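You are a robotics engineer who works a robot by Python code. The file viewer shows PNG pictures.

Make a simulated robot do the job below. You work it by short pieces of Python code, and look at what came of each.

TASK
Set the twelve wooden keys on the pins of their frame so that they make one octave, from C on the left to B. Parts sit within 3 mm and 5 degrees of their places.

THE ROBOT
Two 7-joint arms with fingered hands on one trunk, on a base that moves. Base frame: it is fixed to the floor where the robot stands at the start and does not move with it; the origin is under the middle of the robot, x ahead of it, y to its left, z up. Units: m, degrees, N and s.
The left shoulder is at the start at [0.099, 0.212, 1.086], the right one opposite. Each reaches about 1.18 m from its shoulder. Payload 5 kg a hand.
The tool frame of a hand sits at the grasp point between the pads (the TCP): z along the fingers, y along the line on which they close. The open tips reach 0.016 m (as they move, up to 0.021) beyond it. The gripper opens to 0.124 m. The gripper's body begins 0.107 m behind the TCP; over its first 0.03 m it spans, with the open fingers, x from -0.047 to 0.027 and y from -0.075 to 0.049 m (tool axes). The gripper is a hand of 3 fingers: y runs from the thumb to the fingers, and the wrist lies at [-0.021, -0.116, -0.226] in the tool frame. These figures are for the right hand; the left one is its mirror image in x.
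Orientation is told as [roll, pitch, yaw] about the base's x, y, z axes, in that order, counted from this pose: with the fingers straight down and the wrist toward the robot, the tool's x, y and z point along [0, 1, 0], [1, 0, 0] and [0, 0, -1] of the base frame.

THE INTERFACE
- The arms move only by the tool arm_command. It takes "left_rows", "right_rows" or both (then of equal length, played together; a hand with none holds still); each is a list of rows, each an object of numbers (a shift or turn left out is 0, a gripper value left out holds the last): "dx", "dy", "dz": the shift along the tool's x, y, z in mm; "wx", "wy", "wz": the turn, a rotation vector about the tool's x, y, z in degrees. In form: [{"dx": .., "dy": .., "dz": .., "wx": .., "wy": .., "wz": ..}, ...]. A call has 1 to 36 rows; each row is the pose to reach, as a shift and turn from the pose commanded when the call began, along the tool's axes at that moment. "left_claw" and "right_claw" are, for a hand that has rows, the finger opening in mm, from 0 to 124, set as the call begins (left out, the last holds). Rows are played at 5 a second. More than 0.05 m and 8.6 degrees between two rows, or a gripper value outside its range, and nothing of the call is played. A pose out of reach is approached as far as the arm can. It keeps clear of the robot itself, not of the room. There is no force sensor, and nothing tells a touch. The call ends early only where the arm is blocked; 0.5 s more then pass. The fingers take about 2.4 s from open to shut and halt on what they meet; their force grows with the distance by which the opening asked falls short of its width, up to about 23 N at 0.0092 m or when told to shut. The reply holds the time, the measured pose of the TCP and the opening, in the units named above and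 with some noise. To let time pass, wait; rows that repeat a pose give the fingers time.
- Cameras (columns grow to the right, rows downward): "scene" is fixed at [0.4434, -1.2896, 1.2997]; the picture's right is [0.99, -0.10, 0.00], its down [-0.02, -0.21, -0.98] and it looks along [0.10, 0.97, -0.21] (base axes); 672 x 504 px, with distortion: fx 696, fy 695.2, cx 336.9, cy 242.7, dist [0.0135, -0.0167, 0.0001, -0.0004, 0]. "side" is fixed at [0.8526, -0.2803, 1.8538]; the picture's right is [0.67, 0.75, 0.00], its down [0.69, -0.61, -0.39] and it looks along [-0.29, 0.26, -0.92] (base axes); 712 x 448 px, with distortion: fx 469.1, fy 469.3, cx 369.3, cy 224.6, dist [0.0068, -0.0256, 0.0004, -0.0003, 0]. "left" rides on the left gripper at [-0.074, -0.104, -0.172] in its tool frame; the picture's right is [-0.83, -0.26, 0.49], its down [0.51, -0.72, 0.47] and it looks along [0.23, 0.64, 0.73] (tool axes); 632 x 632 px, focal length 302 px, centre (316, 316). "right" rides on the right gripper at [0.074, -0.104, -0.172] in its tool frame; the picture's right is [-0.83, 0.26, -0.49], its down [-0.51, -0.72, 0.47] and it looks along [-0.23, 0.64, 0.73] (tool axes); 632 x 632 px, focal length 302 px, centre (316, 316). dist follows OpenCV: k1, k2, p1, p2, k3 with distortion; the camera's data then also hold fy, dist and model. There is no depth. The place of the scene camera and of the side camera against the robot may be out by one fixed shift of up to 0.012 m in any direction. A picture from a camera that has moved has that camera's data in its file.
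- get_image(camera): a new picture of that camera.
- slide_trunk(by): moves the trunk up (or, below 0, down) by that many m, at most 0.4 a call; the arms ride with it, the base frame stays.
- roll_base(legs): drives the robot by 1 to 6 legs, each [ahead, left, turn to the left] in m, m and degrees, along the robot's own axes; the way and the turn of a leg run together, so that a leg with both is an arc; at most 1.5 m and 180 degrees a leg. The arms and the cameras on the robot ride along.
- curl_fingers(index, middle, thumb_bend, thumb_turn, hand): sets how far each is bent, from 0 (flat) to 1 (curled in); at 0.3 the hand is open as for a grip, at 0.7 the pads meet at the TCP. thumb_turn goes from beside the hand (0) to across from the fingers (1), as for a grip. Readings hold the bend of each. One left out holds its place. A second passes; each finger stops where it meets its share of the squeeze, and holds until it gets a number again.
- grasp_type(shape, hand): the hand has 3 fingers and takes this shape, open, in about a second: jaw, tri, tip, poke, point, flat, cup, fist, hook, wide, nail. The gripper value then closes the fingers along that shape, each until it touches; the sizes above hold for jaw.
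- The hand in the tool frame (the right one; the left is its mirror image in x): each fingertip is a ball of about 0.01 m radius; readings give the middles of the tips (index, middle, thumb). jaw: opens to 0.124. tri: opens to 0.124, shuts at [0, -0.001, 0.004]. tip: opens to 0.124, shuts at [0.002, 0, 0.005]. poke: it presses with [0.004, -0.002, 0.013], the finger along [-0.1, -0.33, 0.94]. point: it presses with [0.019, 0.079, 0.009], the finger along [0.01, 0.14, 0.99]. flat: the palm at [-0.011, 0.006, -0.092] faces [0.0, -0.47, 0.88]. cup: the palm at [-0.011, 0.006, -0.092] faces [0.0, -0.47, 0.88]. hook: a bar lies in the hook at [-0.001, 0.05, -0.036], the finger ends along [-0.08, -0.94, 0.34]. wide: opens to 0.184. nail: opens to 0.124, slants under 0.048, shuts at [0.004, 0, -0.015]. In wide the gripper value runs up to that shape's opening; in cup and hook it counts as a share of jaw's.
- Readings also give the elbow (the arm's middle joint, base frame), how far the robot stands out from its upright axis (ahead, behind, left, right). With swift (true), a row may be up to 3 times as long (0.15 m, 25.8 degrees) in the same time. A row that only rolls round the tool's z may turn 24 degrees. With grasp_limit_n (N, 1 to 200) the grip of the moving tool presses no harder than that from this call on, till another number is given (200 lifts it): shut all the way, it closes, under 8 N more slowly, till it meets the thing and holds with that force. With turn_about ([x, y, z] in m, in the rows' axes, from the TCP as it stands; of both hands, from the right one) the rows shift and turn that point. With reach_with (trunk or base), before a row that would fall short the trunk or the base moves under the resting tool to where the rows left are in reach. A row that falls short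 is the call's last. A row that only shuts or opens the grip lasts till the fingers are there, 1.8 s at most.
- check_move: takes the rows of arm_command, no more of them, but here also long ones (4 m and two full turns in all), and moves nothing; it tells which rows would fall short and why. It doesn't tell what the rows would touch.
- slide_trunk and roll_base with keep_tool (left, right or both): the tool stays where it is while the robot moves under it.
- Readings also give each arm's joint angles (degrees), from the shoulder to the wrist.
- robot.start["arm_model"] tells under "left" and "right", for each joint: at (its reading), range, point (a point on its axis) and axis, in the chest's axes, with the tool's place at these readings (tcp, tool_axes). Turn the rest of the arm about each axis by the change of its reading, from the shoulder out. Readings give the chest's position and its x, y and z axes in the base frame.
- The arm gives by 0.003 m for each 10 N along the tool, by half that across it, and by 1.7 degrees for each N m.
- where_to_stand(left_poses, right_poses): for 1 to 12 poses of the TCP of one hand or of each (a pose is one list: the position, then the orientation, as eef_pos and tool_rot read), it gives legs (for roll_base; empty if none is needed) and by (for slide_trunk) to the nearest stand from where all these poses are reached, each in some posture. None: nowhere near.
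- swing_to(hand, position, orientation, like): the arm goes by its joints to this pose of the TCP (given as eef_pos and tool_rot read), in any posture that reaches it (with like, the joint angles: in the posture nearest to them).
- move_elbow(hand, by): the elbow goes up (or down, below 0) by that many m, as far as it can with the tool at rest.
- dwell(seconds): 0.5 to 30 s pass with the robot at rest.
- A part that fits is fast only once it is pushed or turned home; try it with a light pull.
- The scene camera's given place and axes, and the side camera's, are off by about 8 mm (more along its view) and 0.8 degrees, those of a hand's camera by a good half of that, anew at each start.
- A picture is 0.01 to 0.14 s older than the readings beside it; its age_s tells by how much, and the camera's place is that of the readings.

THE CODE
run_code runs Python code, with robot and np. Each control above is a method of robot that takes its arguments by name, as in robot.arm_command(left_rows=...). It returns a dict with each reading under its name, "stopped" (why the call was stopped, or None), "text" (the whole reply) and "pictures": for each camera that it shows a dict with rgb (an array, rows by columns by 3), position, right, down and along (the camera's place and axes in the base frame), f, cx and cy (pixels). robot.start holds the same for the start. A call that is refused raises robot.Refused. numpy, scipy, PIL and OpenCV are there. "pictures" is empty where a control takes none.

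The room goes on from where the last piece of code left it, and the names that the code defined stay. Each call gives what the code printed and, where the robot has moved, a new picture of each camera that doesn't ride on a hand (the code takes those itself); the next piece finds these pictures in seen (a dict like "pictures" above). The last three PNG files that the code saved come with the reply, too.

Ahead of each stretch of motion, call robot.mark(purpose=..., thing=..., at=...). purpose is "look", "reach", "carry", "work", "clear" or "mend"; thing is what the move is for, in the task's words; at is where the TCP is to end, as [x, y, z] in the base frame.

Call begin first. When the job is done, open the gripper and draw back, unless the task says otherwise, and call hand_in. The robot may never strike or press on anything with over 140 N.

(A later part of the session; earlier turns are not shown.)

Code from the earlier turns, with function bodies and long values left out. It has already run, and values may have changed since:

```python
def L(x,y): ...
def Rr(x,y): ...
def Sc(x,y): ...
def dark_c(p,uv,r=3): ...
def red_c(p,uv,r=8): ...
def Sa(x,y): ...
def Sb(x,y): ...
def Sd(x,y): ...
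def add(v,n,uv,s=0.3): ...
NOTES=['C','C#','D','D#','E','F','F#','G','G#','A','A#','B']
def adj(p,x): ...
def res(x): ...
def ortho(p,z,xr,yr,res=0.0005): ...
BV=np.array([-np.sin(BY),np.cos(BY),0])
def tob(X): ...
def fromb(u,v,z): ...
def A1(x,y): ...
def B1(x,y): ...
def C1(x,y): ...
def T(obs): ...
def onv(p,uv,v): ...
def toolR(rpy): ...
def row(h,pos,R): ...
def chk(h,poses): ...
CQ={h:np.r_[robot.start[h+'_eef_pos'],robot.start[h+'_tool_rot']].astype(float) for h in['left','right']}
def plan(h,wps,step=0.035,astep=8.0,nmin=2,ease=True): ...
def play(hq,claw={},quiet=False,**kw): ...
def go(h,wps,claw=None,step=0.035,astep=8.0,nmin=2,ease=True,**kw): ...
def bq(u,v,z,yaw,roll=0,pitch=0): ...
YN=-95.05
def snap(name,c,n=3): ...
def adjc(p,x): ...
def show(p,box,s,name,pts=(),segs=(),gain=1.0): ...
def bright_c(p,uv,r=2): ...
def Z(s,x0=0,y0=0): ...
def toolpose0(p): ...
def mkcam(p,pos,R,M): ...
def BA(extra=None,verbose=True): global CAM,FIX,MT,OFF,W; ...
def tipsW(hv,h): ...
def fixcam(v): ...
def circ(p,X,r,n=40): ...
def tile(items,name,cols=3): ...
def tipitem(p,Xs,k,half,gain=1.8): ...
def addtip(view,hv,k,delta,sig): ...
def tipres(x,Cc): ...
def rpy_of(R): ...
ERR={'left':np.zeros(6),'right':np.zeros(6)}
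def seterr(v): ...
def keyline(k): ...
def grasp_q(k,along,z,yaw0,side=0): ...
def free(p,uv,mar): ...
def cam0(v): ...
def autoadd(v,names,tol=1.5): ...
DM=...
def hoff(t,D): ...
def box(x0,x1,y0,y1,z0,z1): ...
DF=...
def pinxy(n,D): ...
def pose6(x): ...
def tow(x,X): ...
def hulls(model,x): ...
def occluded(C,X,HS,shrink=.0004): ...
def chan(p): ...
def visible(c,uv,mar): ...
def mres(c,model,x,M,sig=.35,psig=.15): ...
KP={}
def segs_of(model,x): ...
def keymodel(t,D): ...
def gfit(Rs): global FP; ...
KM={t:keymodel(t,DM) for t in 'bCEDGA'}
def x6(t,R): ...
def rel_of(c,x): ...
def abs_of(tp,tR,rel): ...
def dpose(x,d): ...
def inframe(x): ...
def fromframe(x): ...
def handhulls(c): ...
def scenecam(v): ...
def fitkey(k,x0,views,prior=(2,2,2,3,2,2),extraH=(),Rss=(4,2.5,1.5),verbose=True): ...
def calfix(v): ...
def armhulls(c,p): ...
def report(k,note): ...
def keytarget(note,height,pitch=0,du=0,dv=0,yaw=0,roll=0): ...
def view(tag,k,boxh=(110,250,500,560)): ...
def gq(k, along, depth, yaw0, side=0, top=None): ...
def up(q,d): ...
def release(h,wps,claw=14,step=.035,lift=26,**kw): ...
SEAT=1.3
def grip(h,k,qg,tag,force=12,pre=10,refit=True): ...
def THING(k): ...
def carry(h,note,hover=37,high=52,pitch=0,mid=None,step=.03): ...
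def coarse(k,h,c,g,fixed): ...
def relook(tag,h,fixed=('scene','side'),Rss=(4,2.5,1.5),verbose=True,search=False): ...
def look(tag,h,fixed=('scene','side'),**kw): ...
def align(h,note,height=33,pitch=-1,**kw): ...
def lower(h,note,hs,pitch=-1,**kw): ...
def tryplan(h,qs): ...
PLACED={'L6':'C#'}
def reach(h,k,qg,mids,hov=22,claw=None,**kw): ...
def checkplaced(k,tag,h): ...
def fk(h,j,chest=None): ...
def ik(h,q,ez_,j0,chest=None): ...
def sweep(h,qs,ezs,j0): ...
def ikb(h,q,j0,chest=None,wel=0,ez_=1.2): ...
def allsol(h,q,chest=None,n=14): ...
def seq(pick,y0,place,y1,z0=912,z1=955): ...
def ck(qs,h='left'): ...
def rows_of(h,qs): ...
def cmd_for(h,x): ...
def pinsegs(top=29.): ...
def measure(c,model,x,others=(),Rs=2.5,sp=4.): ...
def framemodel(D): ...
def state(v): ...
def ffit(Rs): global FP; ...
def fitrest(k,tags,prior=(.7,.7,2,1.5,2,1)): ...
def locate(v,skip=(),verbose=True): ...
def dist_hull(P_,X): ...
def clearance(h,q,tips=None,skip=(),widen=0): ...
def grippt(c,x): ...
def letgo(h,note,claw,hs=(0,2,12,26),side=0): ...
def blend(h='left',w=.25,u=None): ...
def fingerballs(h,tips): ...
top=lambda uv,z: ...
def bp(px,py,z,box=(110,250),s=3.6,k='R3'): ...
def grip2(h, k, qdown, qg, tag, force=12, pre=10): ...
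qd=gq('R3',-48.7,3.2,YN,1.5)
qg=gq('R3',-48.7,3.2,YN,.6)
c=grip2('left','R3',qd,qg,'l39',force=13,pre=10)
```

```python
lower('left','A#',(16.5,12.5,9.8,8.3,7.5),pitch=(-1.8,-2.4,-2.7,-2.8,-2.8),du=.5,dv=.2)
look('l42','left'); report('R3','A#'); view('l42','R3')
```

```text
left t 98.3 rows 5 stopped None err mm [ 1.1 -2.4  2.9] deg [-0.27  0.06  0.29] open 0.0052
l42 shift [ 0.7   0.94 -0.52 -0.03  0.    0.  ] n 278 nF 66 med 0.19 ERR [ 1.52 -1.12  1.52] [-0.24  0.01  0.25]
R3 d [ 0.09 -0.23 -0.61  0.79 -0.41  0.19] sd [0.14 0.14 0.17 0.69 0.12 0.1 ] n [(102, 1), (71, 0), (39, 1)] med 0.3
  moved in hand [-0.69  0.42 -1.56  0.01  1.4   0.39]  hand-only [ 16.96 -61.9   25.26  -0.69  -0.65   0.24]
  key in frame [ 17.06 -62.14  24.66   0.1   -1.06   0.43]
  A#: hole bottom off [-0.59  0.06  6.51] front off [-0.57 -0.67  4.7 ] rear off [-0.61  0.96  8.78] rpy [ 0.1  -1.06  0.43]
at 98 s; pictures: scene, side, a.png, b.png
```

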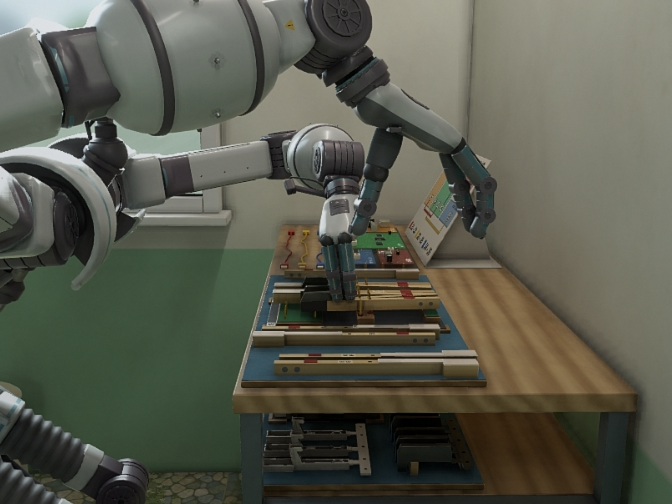

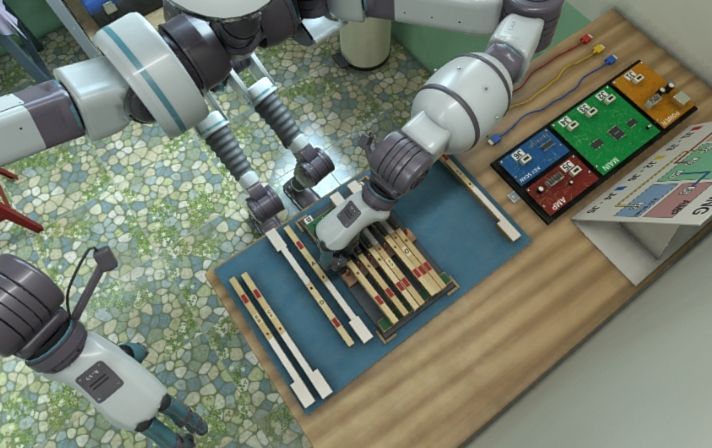

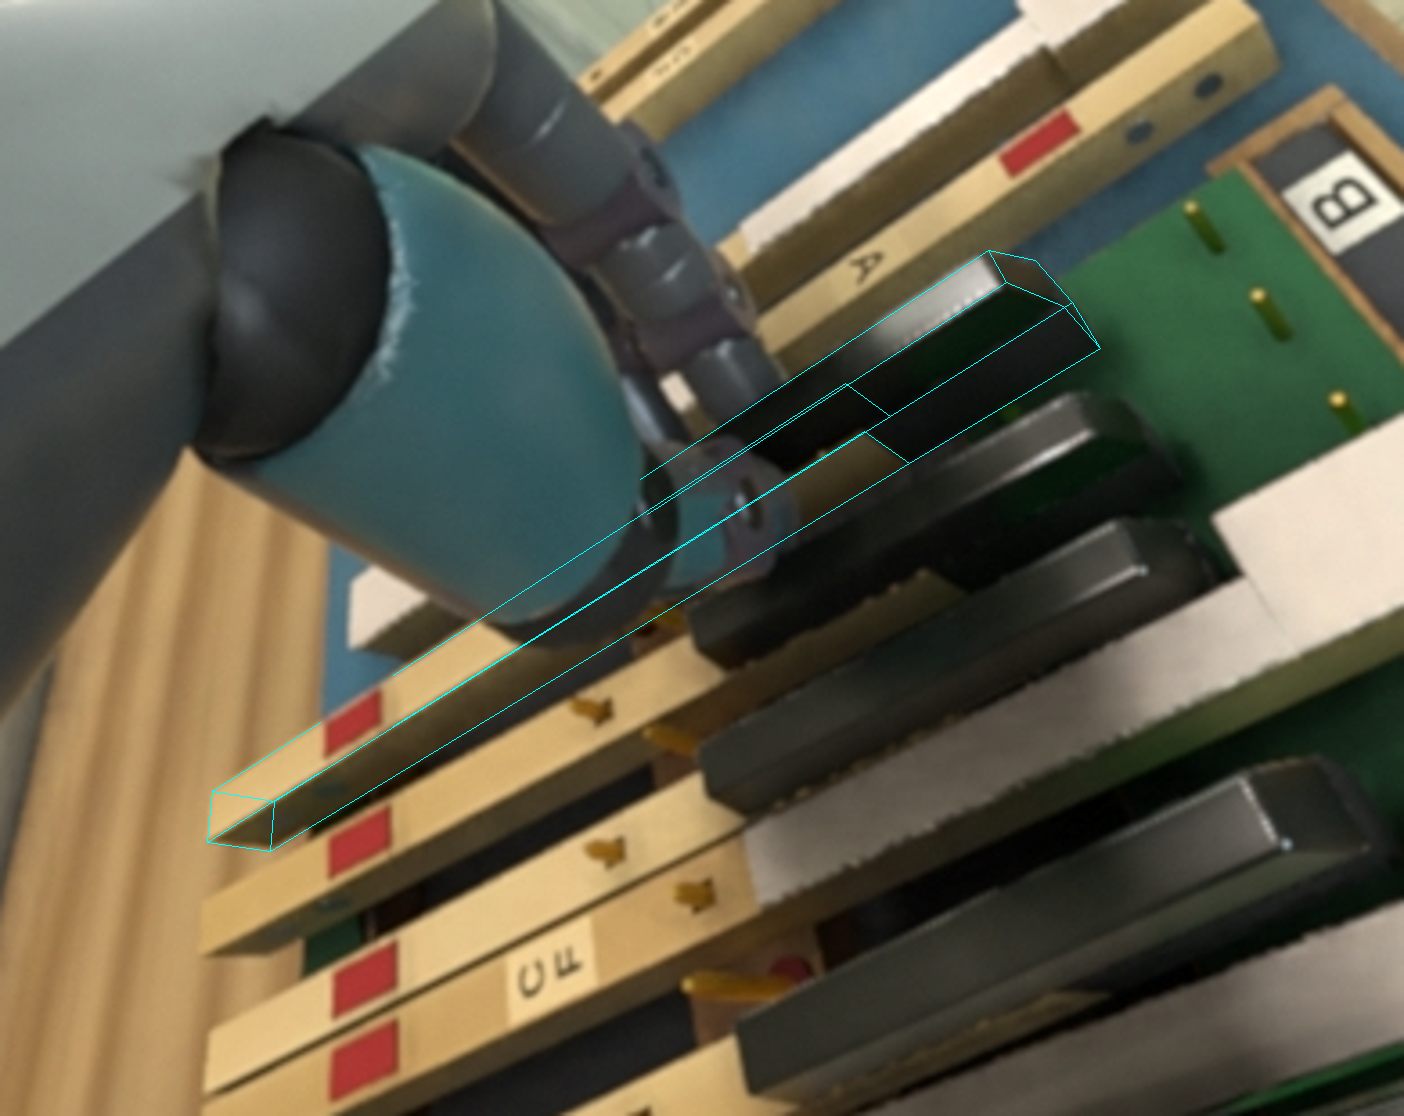

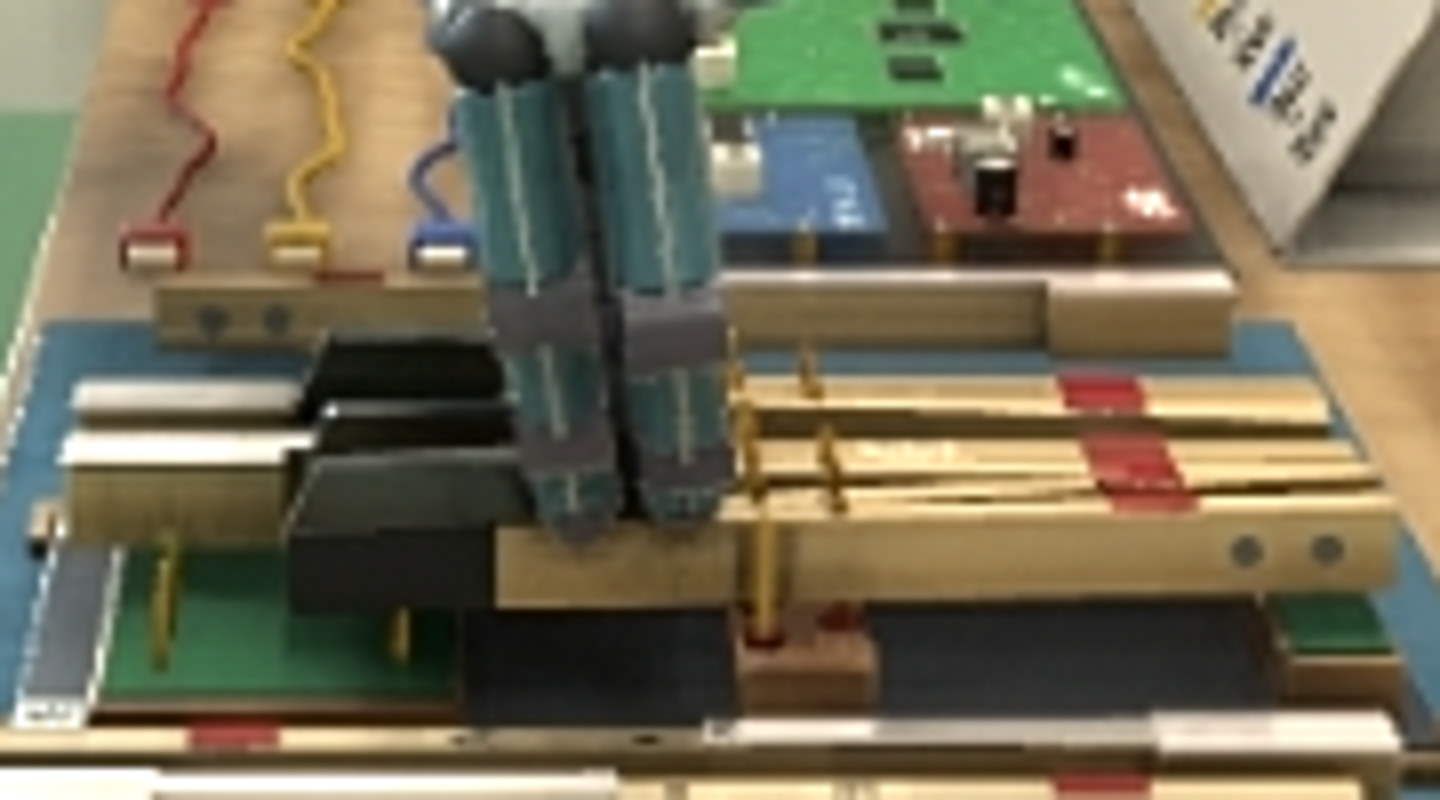

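```python
letgo('left','A#',13,hs=(.8,3,12,24),side=-1.5)
blend(w=0,u=-80)
# nudge pose: finger balls 2.5 mm right of the black top's side, level with its top edge
t,R=pose6(KP['R4']); OPN=48; half=OPN/2+10.3
edge=t+R@[-100,-4.3,12.7]
tcp=edge-BV*(9.3+2.5)+BV*half+[0,0,4.5-1.0]
qn=np.r_[tcp/1000,0,0,YN]; print(tob(qn[:3]),tob(CQ['left'][:3]))
robot.mark(purpose='mend',thing='black key D#, whose nose rests on its front pin',at=(qn[:3]+BV*.006).tolist())
u0,v0,z0=tob(CQ['left'][:3])[0]; u1,v1,z1=tob(qn[:3])[0]
go('left',[bq(u0*.7+u1*.3,v0*.7+v1*.3,z1+27,YN),up(qn,19)-ERR['left']],claw=OPN,step=.03)
look('l43','left'); fitrest('R3',['l43']); fitrest('R4',['l43']); view('l43','R4',(110,200,560,600))
print(clearance('left',qn))
```

```text
left t 99.6 rows 4 stopped None err mm [ 0.9 -0.9  2. ] deg [-0.17  0.06  0.39] open 0.0106
[[-83.2417  47.1567 962.4581]] [[-35.494  -63.4106 979.6852]]
left t 101.3 rows 6 stopped None err mm [ 3.2 -0.3  1.4] deg [ 0.33 -0.1   0.2 ] open 0.0446
  tips [[-0.0092, 0.0339, 0.0045], [0.0159, 0.0337, 0.005], [-0.0003, -0.0338, 0.0044]] joints [131.8, 46.6, -84.2, 123.2, 111.6, -61.1, -20.2] elbow [0.4455, 0.5342, 1.1496]
l43 shift [-0.55  0.07 -0.19 -0.15  0.01  0.04] n 453 nF 78 med 0.25 ERR [2.77 0.21 0.93] [ 0.31 -0.23  0.15]
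R3 d [-0.61  0.06  0.88  3.57  0.19  0.8 ] sd [0.32 0.22 0.32 1.32 0.2  0.17] n [(8, 0), (49, 0), (79, 1)] med 0.36
  A#: hole bottom off [-0.67  1.19  2.21] front off [-0.66 -0.19  2.49] rear off [-0.69  2.91  1.86] rpy [3.57 0.16 0.81]
R4 d [ 0.08 -0.01  0.12 -0.79  0.16 -0.03] sd [0.19 0.16 0.21 1.06 0.2  0.14] n [(32, 1), (30, 1), (46, 1)] med 0.27
  D#: hole bottom off [-1.02 -0.56  5.64] front off [-0.95 -2.37  8.96] rear off [-1.11  1.71  1.48] rpy [0.   1.95 1.06]
{('index', 'D#'): np.float64(2.1), ('middle', 'D#'): np.float64(2.3), ('middle', 'F#'): np.float64(5.6), ('middle', 'F'): np.float64(6.0)}
at 101 s; pictures: scene, side, a.png, b.png
```

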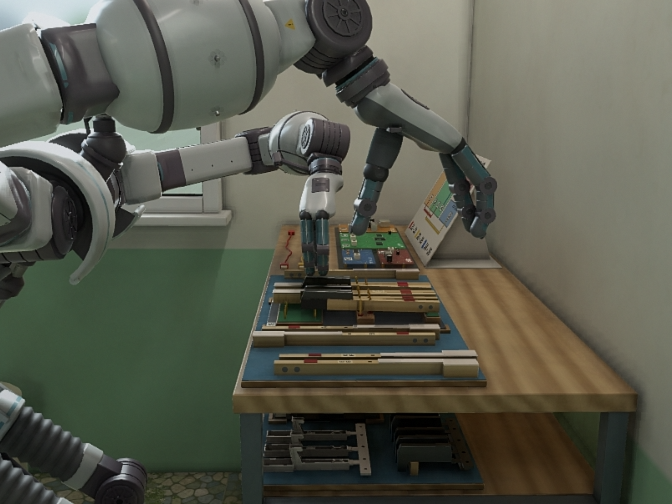

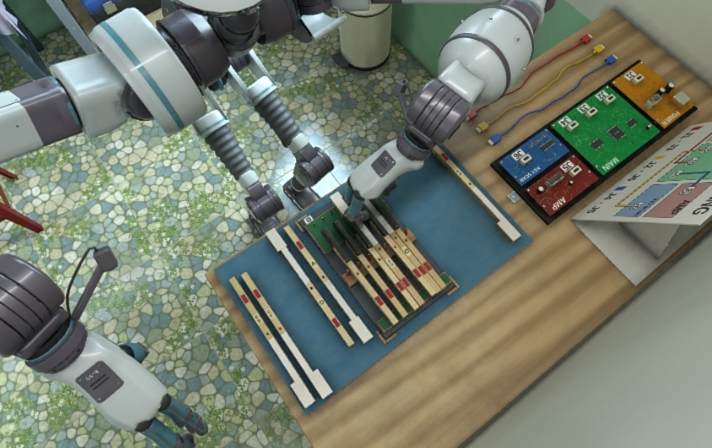

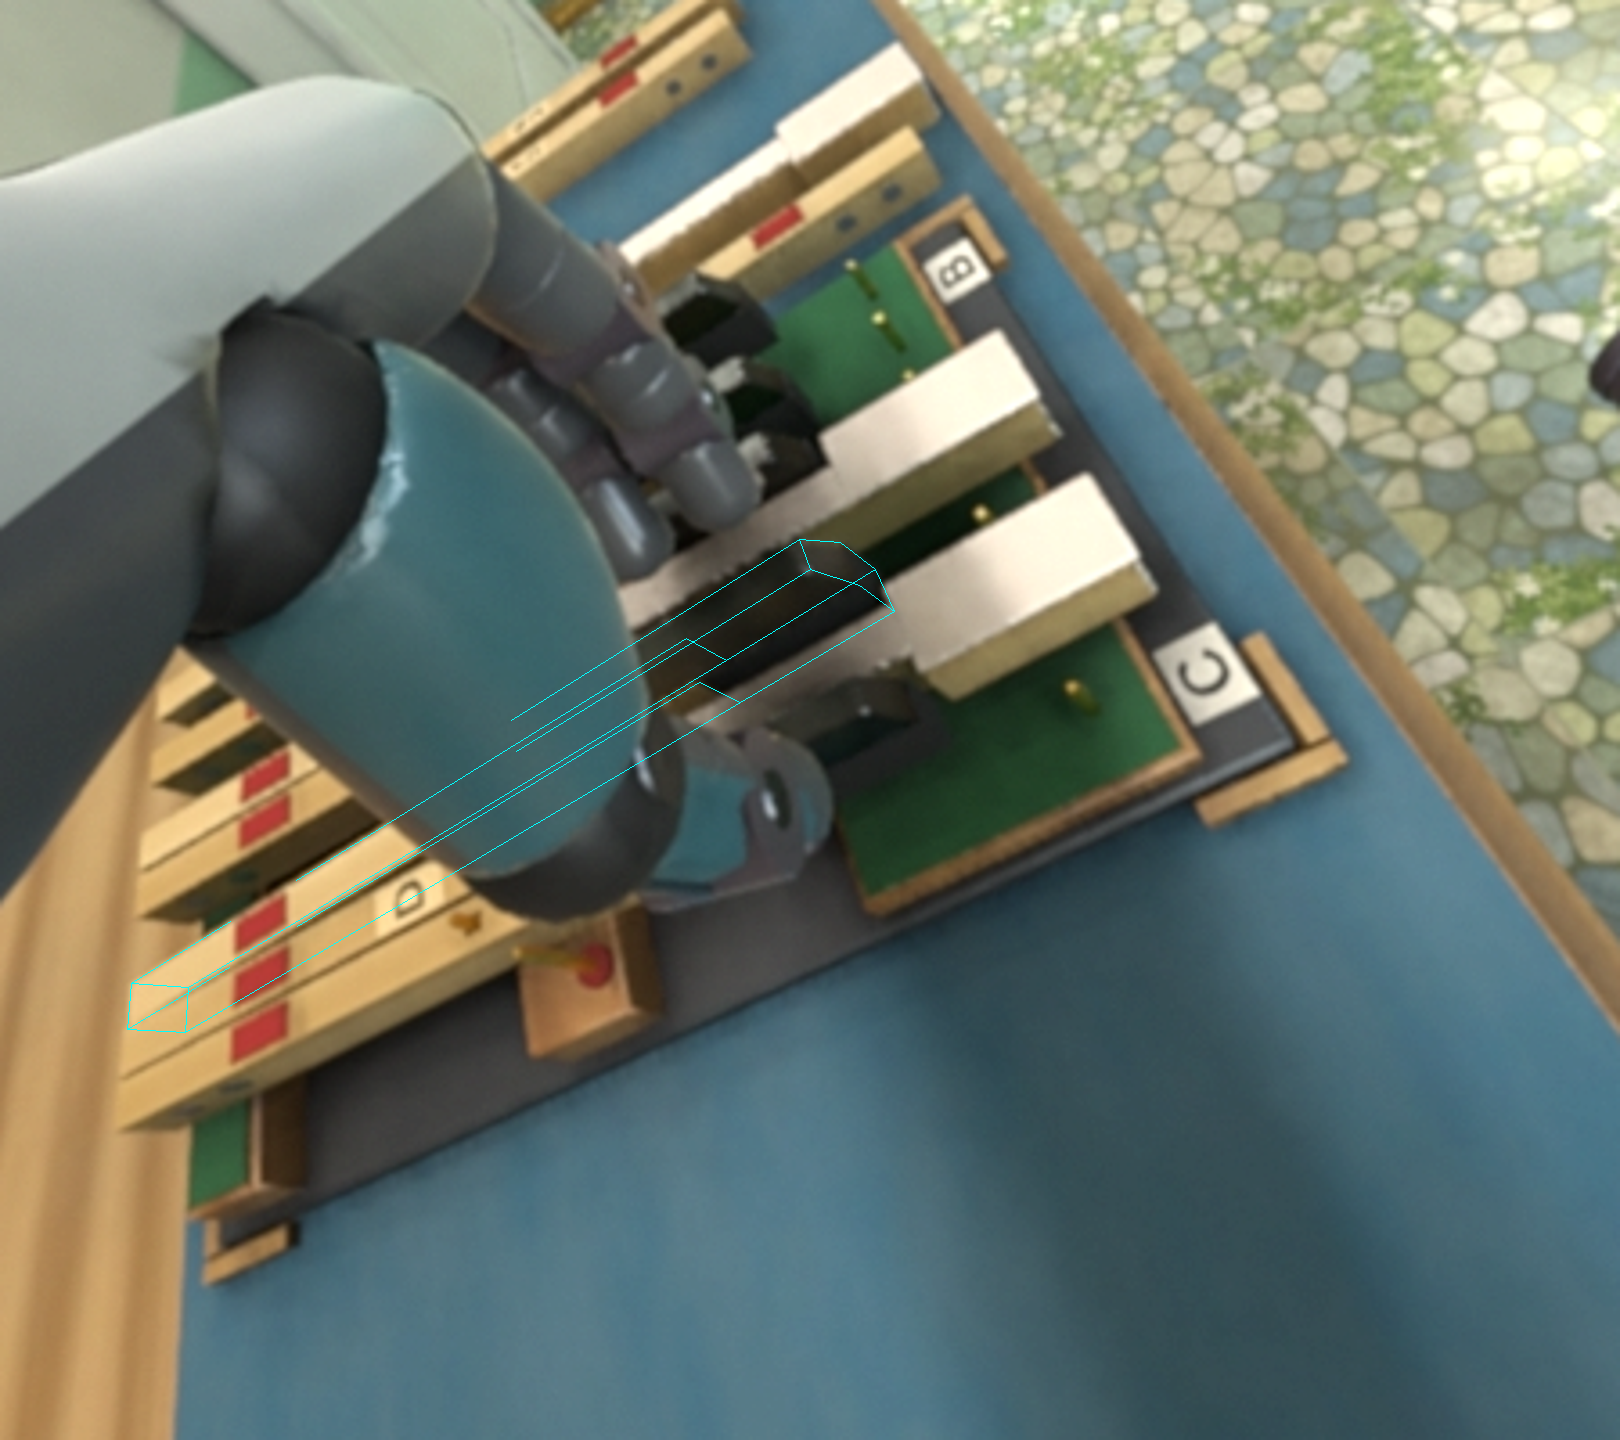

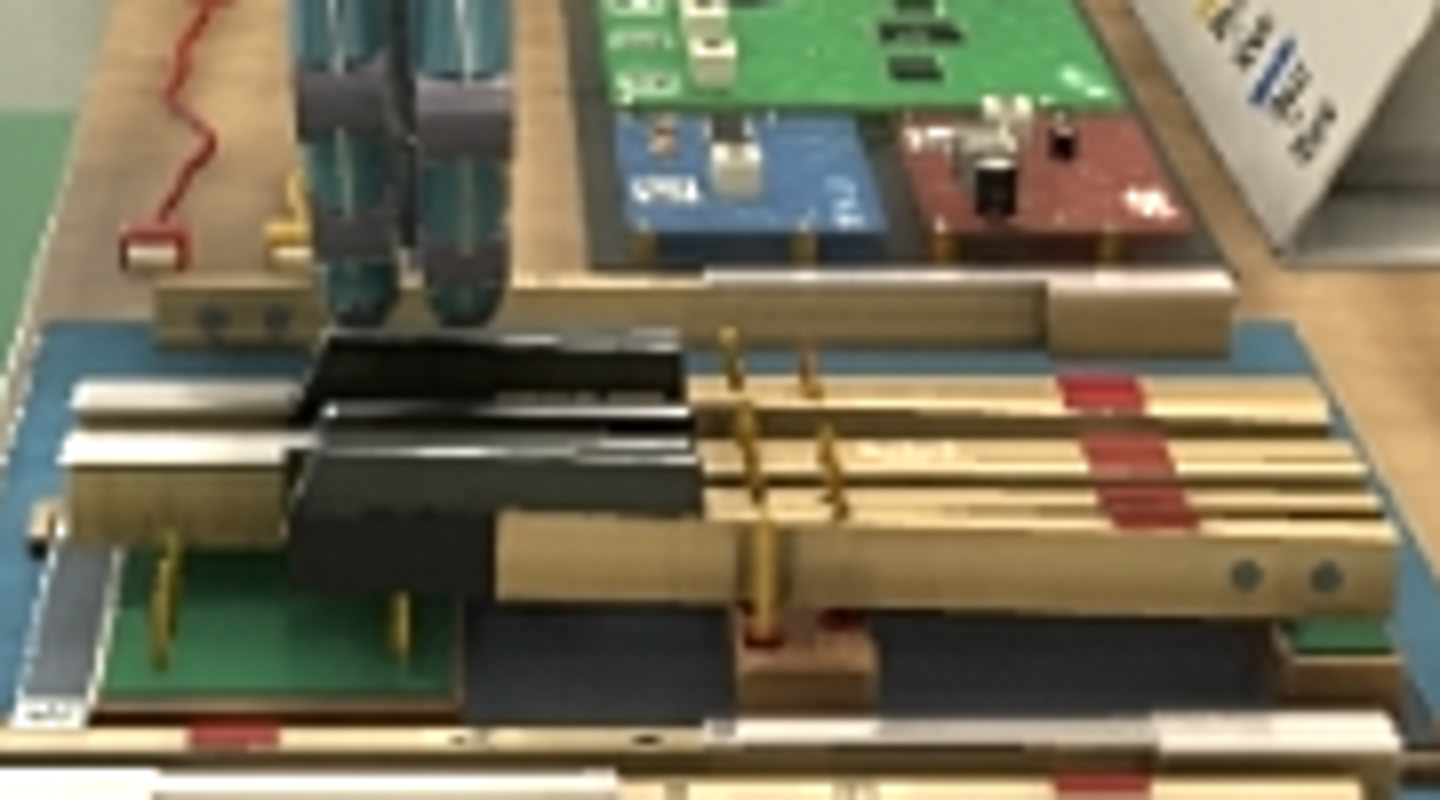

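```python
cs=scenecam('l43scene')
for h0,p0 in ((3,1),(5.5,1.9),(1.3,0)):
    KP['R3']=keytarget('A#',h0,p0); fitrest('R3',['l43'])
KP['R3']=keytarget('A#',3.5,1.1); fitrest('R3',['l43'])
show(cs,(295,280,445,325),10,'a.png',gain=1.8,segs=segs_of(KM['b'],keytarget('A#',SEAT)))
show(cs,(295,280,445,325),10,'b.png',gain=1.8,segs=segs_of(KM['b'],KP['R3']))
show(cs,(295,280,445,325),10,'c.png',gain=1.8)
```

```text
R3 d [-0.76 -0.36  2.15  0.06  0.75  0.84] sd [0.24 0.19 0.2  0.93 0.14 0.14] n [(14, 0), (83, 0), (71, 1)] med 0.35
  A#: hole bottom off [-0.96 -0.35  5.17] front off [-0.9  -1.77  8.15] rear off [-1.03  1.44  1.45] rpy [0.08 1.75 0.84]
R3 d [-0.99 -0.46 -0.09  0.36  0.04  0.91] sd [0.24 0.17 0.19 0.93 0.14 0.13] n [(17, 0), (84, 0), (73, 1)] med 0.33
  A#: hole bottom off [-1.01 -0.35  5.44] front off [-0.94 -1.9   8.75] rear off [-1.09  1.58  1.31] rpy [0.39 1.94 0.91]
R3 d [-0.61  0.06  0.88  3.57  0.19  0.8 ] sd [0.32 0.22 0.32 1.32 0.2  0.17] n [(8, 0), (49, 0), (79, 1)] med 0.36
  A#: hole bottom off [-0.67  1.19  2.21] front off [-0.66 -0.19  2.49] rear off [-0.69  2.91  1.86] rpy [3.57 0.16 0.81]
R3 d [-0.77 -0.41  1.75 -0.08  0.72  0.86] sd [0.24 0.18 0.2  0.92 0.14 0.14] n [(15, 0), (83, 0), (68, 1)] med 0.33
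  A#: hole bottom off [-0.96 -0.44  5.27] front off [-0.9  -1.91  8.37] rear off [-1.04  1.4   1.4 ] rpy [-0.06  1.82  0.86]
at 101 s; pictures: a.png, b.png, c.png
```

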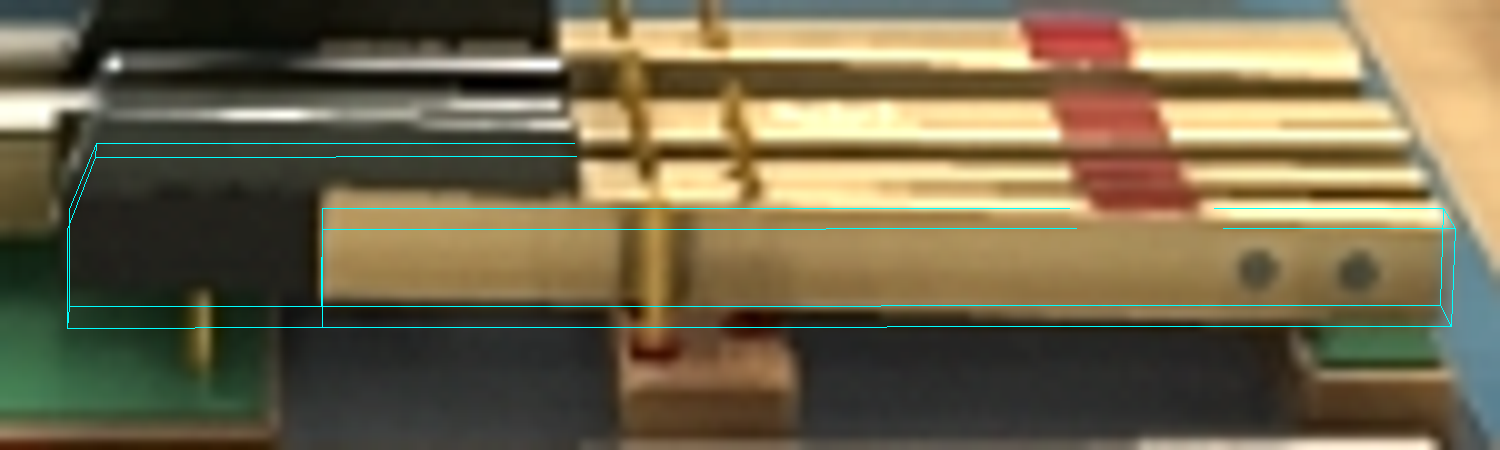

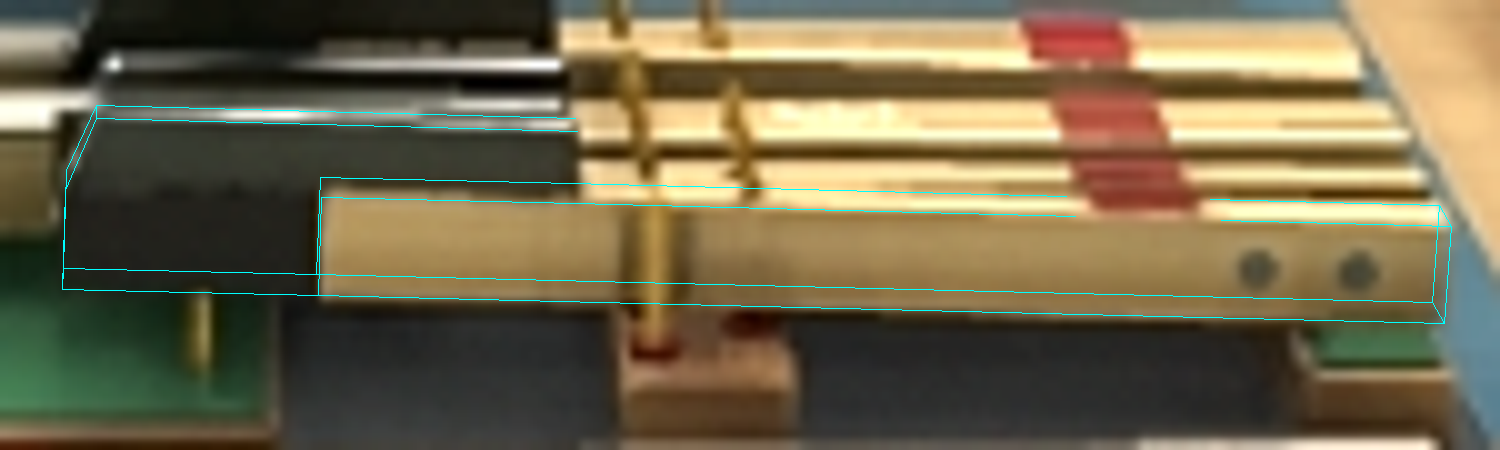

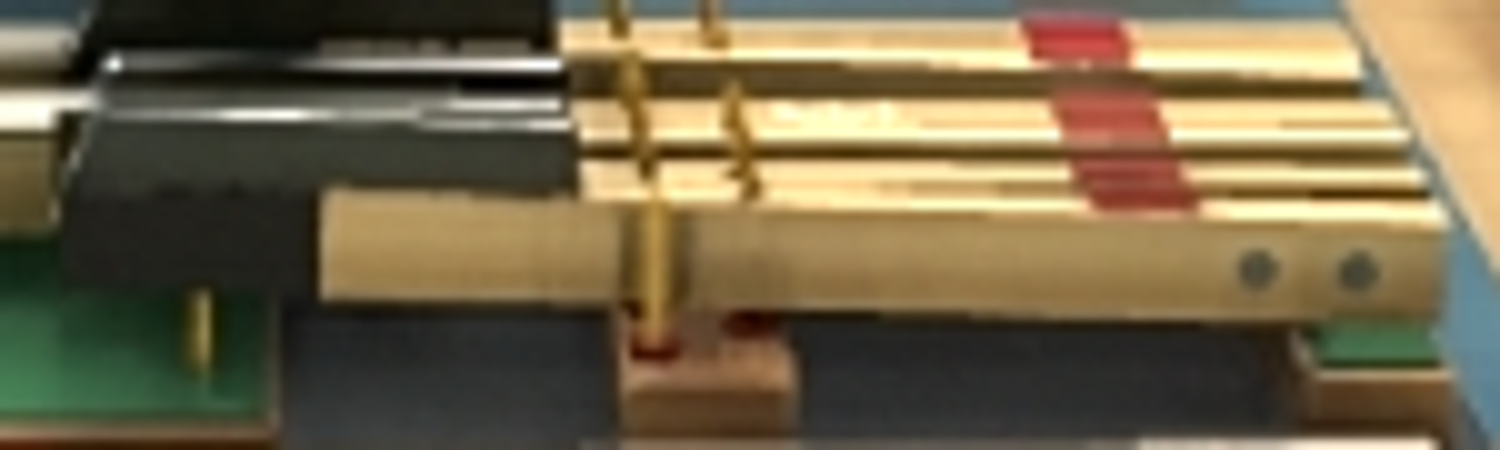

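```python
blend(w=.5,u=-80)
sv=np.r_[BV/1000,0,0,0]; qc=qn-ERR['left']
robot.mark(purpose='mend',thing='black key D#, whose nose rests on its front pin',at=(qn[:3]+BV*.006).tolist())
play({'left':[up(qc,9),up(qc,1.5),qc+sv*1.5,qc+sv*3.5,qc+sv*5,qc+sv*6]},quiet=True)
look('l44','left'); print(tob(CAM['l44']['tp'])-tob(qn[:3]))
K0=KP['R4'].copy()
for x0 in (K0,keytarget('D#',SEAT)):
    KP['R4']=x0; fitrest('R4',['l44'])
view('l44','R4',(110,200,560,600))
```

```text
left t 102.7 rows 6 stopped None err mm [ 1.4 -0.8  1.5] deg [-0.13 -0.16  0.1 ] open 0.0446
l44 shift [-0.1  -0.81  0.25 -0.01  0.01  0.07] n 431 nF 78 med 0.29 ERR [ 1.52 -2.14  0.99] [-0.12 -0.19  0.15]
[[-0.6425  3.9944  0.1497]]
R4 d [-0.15  0.52 -3.28 -0.34 -1.37 -0.46] sd [0.29 0.18 0.24 1.14 0.2  0.15] n [(21, 1), (29, 1), (42, 1)] med 0.31
  D#: hole bottom off [-0.86 -0.14  2.35] front off [-0.85 -1.18  3.34] rear off [-0.87  1.16  1.12] rpy [-0.34  0.58  0.61]
R4 d [-0.54  0.06  0.43 -0.21  0.18  0.53] sd [0.27 0.21 0.26 1.17 0.19 0.16] n [(21, 1), (24, 1), (36, 1)] med 0.3
  D#: hole bottom off [-0.6  -0.01  1.73] front off [-0.6  -0.92  2.04] rear off [-0.61  1.12  1.34] rpy [-0.21  0.18  0.53]
at 103 s; pictures: scene, side, a.png, b.png
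```

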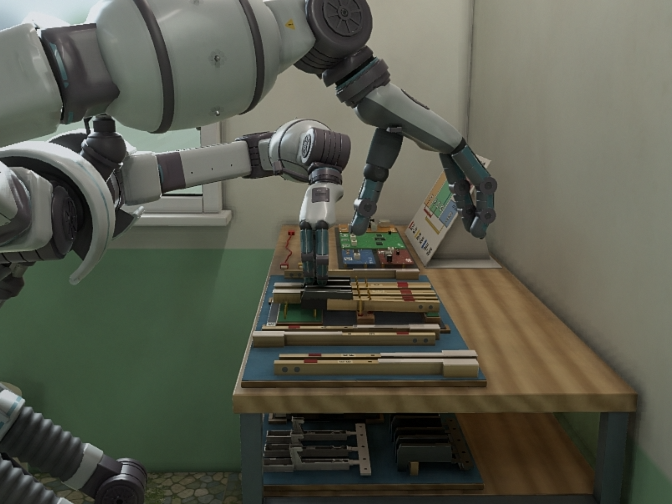

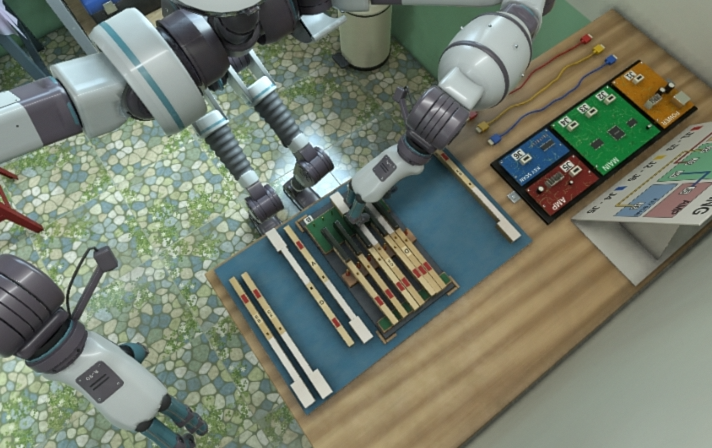

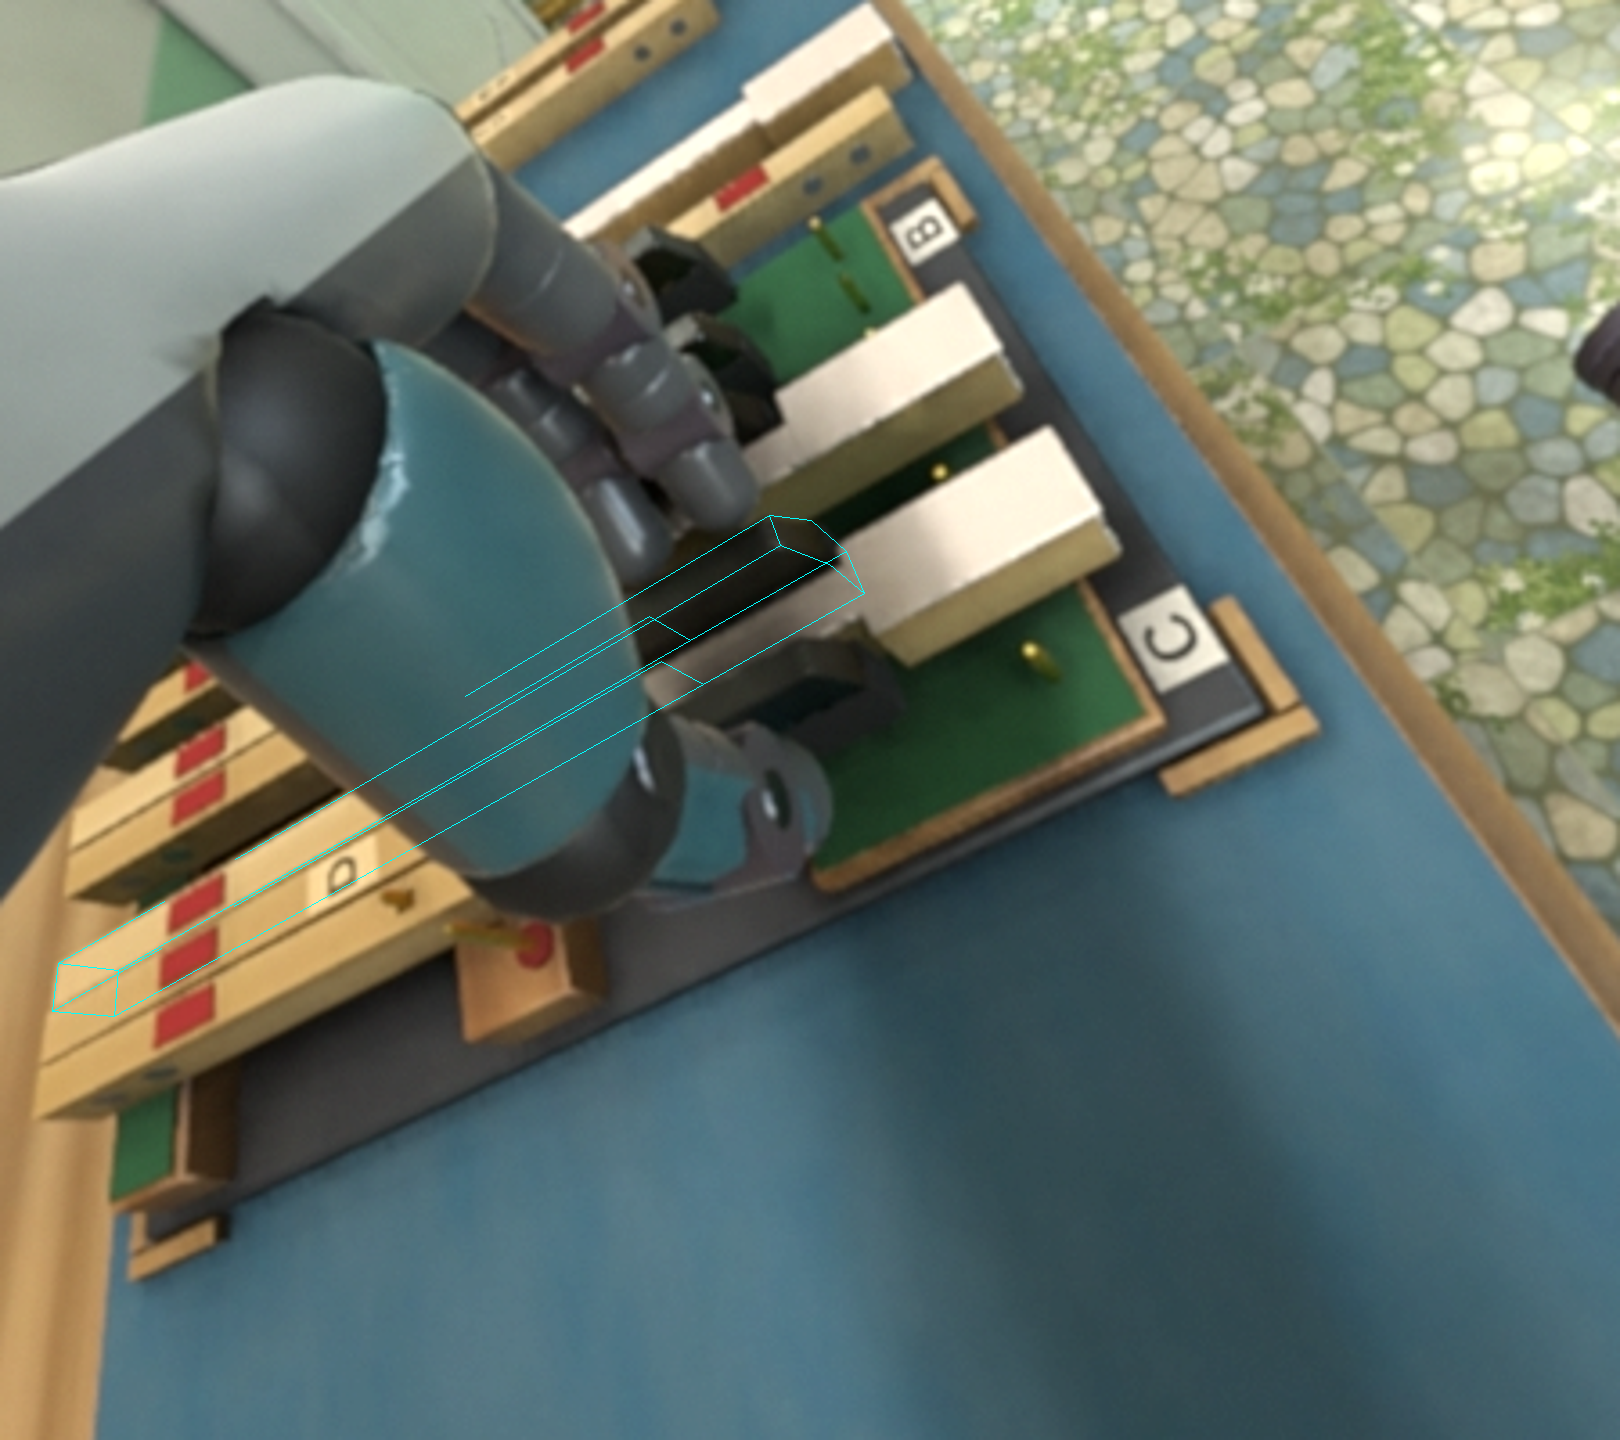

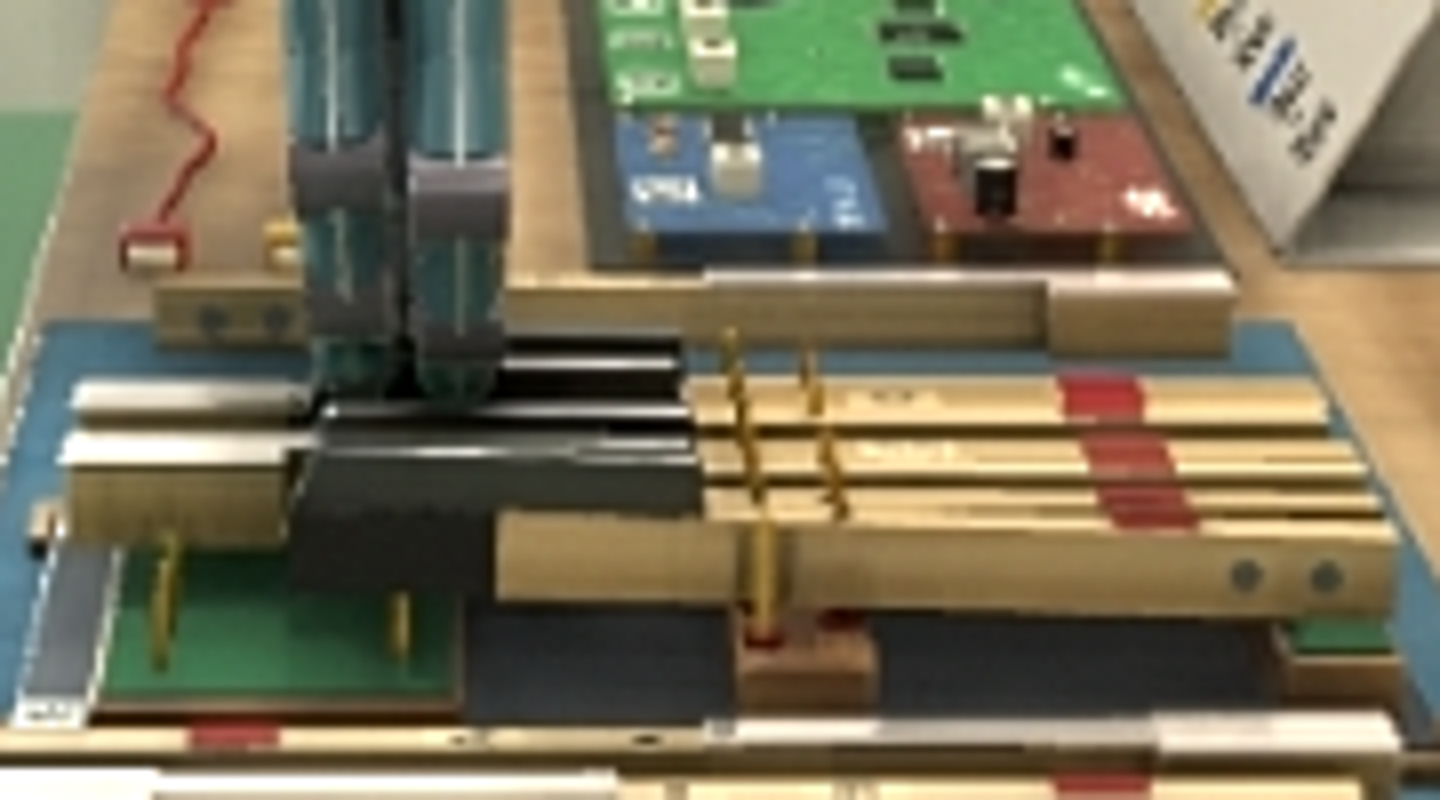

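```python
for k,tags in (('L4',['l40','l41']),('L2',['l40','l41']),('L5',['l40','l41','l42']),('L3',['l35','l36','l40']),('L6',['l35','l36','l37'])):
    KP[k]=fitkey(k,KP[k],[CAM[t] for t in tags],prior=(.7,.7,.5,1.5,.2,1),Rss=(2.5,1.5)); report(k,PLACED[k])
def wid(n):
    return DM['bw'] if '#' in n else {'C':DM['wC'],'F':DM['wC'],'E':DM['wC'],'B':DM['wC'],'D':DM['wD'],'G':DM['wG'],'A':DM['wG']}[n]
def edges(n,u):
    b,f=pinxy(n,DF); ks=[k for k in PLACED if PLACED[k]==n]
    if ks:
        x=inframe(KP[ks[0]]); t,R=pose6(x); c_=(t+R@[u-b[0],0,0])[1]
    else: c_=b[1]
    return c_+wid(n)/2,c_-wid(n)/2
for n in NOTES: print(n,np.round(pinxy(n,DF),2).tolist(),[np.round(edges(n,u),1).tolist() for u in (-100,0,140)])
```

```text
L4 d [-0.26  0.22  0.34  2.52 -0.18  0.22] sd [0.47 0.19 0.53 0.98 0.26 0.12] n [(73, 1), (72, 1)] med 0.21
  F#: hole bottom off [ 0.53 -0.42  2.46] front off [0.54 0.6  2.71] rear off [ 0.53 -1.68  2.15] rpy [ 0.95  0.15 -0.59]
L2 d [-0.22 -0.04  0.31  0.39  0.04 -0.09] sd [0.23 0.18 0.37 0.35 0.17 0.09] n [(170, 1), (169, 1)] med 0.13
  G#: hole bottom off [-0.52 -0.46  2.1 ] front off [-0.52  0.17  2.46] rear off [-0.53 -1.26  1.66] rpy [ 0.57  0.21 -0.37]
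L5 d [-0.   -0.36 -0.26  0.3  -0.09  0.03] sd [0.05 0.03 0.1  0.11 0.05 0.02] n [(228, 1), (249, 1), (257, 1)] med 0.17
  F: hole bottom off [ 0.88 -0.51  1.53] front off [0.85 0.35 1.1 ] rear off [ 0.88 -1.4   1.94] rpy [ 0.52 -0.17 -0.37]
L3 d [ 0.79  0.37  0.22 -0.42  0.18 -0.13] sd [0.07 0.04 0.13 0.23 0.06 0.02] n [(94, 1), (101, 1), (156, 1)] med 0.29
  D: hole bottom off [0.93 0.06 1.91] front off [0.93 0.41 2.56] rear off [ 0.93 -0.32  1.22] rpy [ 0.51  0.28 -0.15]
L6 d [-0.07  0.02  0.18  0.6  -0.16 -0.05] sd [0.21 0.16 0.34 0.23 0.17 0.08] n [(169, 1), (154, 1), (152, 1)] med 0.23
  C#: hole bottom off [0.69 0.27 2.09] front off [0.69 0.75 2.04] rear off [ 0.68 -0.32  2.16] rpy [ 0.98 -0.03 -0.28]
C [[0.0, 75.58], [-132.63, 70.57]] [[82.1, 69.1], [82.1, 69.1], [82.1, 69.1]]
C# [[17.98, 61.21], [-79.75, 61.21]] [[67.9, 55.6], [67.4, 55.1], [66.7, 54.4]]
D [[0.0, 46.99], [-132.63, 47.04]] [[53.5, 40.8], [53.2, 40.6], [52.8, 40.2]]
D# [[17.98, 32.89], [-79.75, 32.89]] [[38.0, 25.7], [38.9, 26.6], [40.2, 27.9]]
E [[0.0, 18.46], [-132.63, 23.52]] [[24.9, 12.0], [24.9, 12.0], [24.9, 12.0]]
F [[0.0, 5.09], [-132.63, 0.0]] [[11.5, -1.4], [10.9, -2.1], [10.0, -3.0]]
F# [[17.98, -8.32], [-79.75, -8.32]] [[-1.7, -13.9], [-2.7, -15.0], [-4.2, -16.4]]
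G [[0.0, -21.74], [-132.63, -23.52]] [[-15.0, -28.5], [-15.0, -28.5], [-15.0, -28.5]]
G# [[17.98, -35.33], [-79.75, -35.33]] [[-29.1, -41.3], [-29.7, -42.0], [-30.6, -42.9]]
A [[0.0, -48.69], [-132.63, -47.04]] [[-41.9, -55.5], [-41.9, -55.5], [-41.9, -55.5]]
A# [[17.98, -62.16], [-79.75, -62.16]] [[-58.2, -70.5], [-56.7, -69.0], [-54.6, -66.9]]
B [[0.0, -75.56], [-132.63, -70.57]] [[-69.1, -82.0], [-69.1, -82.0], [-69.1, -82.0]]
at 103 s; pictures: none, as the robot has not moved
```

```python
t,R=pose6(KP['R3']); edge=t+R@[-101,-4.2,12.7]
OPN=20; half=20.3
tcp=edge-BV*(13.0+3.0+half)+[0,0,4.2-5.0]
qn=np.r_[tcp/1000,0,0,YN]
tips=np.array([[-.009,.0203,.005],[.0155,.0203,.005],[0,-.0203,.0042]])
print(tob(qn[:3]),clearance('left',qn,tips))
blend(w=0,u=-80); qc=qn-ERR['left']; q0=CQ['left'].copy()
robot.mark(purpose='mend',thing='black key A#, whose nose rests on its front pin',at=(qn[:3]+BV*.008).tolist())
u0,v0,z0=tob(q0[:3])[0]; u1,v1,z1=tob(qc[:3])[0]
play({'left':[up(q0,6)-sv*1.5,up(q0,17)-sv*4]},quiet=True) if False else None
qs=plan('left',[up(q0,12)-sv*2,bq(u0,v0-18,z0+24,YN),bq(u1,v1+22,z0+24,YN),up(qc,12),qc],step=.03)
print(tob(qs[:,:3]).round(1))
```

```text
[[ -83.7093 -105.8995  958.0605]] {('thumb', 'A#'): np.float64(2.9)}
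[[ -85.6   50.9  974.4]
 [ -85.6   33.1  985.6]
 [ -85.6    7.1  985.6]
 [ -85.6  -19.   985.6]
 [ -85.6  -45.1  985.6]
 [ -85.7  -71.1  985.6]
 [ -85.7  -96.2  981. ]
 [ -85.7 -105.5  966.4]
 [ -85.7 -105.5  957.3]]
at 103 s; pictures: none, as the robot has not moved
```

```python
rows=list(qs[:-1])+[qc+sv*.5,qc+sv*3,qc+sv*5,qc+sv*7,qc+sv*8.5]
play({'left':rows},{'left':20})
look('l45','left'); print(tob(CAM['l45']['tp'])-tob(qn[:3]))
K0=KP['R3'].copy()
for x0 in (K0,keytarget('A#',SEAT)):
    KP['R3']=x0; fitrest('R3',['l45'])
fitrest('R4',['l45'])
view('l45','R3',(110,200,560,600))
```

```text
left t 105.6 rows 13 stopped None err mm [ 2.  -0.7  1.2] deg [-0.27 -0.1   0.1 ] open 0.0203
  tips [[-0.0078, 0.0203, 0.0047], [0.0154, 0.0201, 0.0048], [-0.0006, -0.0208, 0.004]] joints [129.5, 28.7, -84.8, 118.4, 100.6, -57.7, -5.8] elbow [0.5284, 0.4091, 1.1431]
l45 shift [ 0.13 -0.6   0.27  0.    0.01  0.06] n 730 nF 83 med 0.18 ERR [ 1.84 -1.35  1.13] [-0.28 -0.09  0.08]
[[0.0051 7.7451 0.3844]]
R3 d [-1.56  1.46 -0.73 -0.47 -0.47 -1.51] sd [0.29 0.15 0.33 0.57 0.21 0.1 ] n [(117, 1), (51, 0), (61, 1)] med 0.59
  A#: hole bottom off [-2.41  0.85  4.59] front off [-2.38  1.94  6.86] rear off [-2.45 -0.52  1.74] rpy [-0.57  1.34 -0.64]
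R3 d [-0.86  0.26  0.54 -0.61 -0.12 -0.29] sd [0.17 0.07 0.14 0.49 0.1  0.06] n [(151, 1), (72, 0), (57, 1)] med 0.26
  A#: hole bottom off [-0.82  0.07  1.84] front off [-0.82  0.55  1.63] rear off [-0.82 -0.54  2.1 ] rpy [-0.61 -0.12 -0.29]
R4 d [ 0.08  0.04 -0.19 -0.45  0.1   0.17] sd [0.32 0.14 0.27 1.11 0.23 0.12] n [(40, 0), (23, 1), (29, 1)] med 0.24
  D#: hole bottom off [-0.55 -0.11  1.54] front off [-0.54 -1.31  2.03] rear off [-0.56  1.38  0.93] rpy [-0.66  0.29  0.7 ]
at 106 s; pictures: scene, side, a.png, b.png
```

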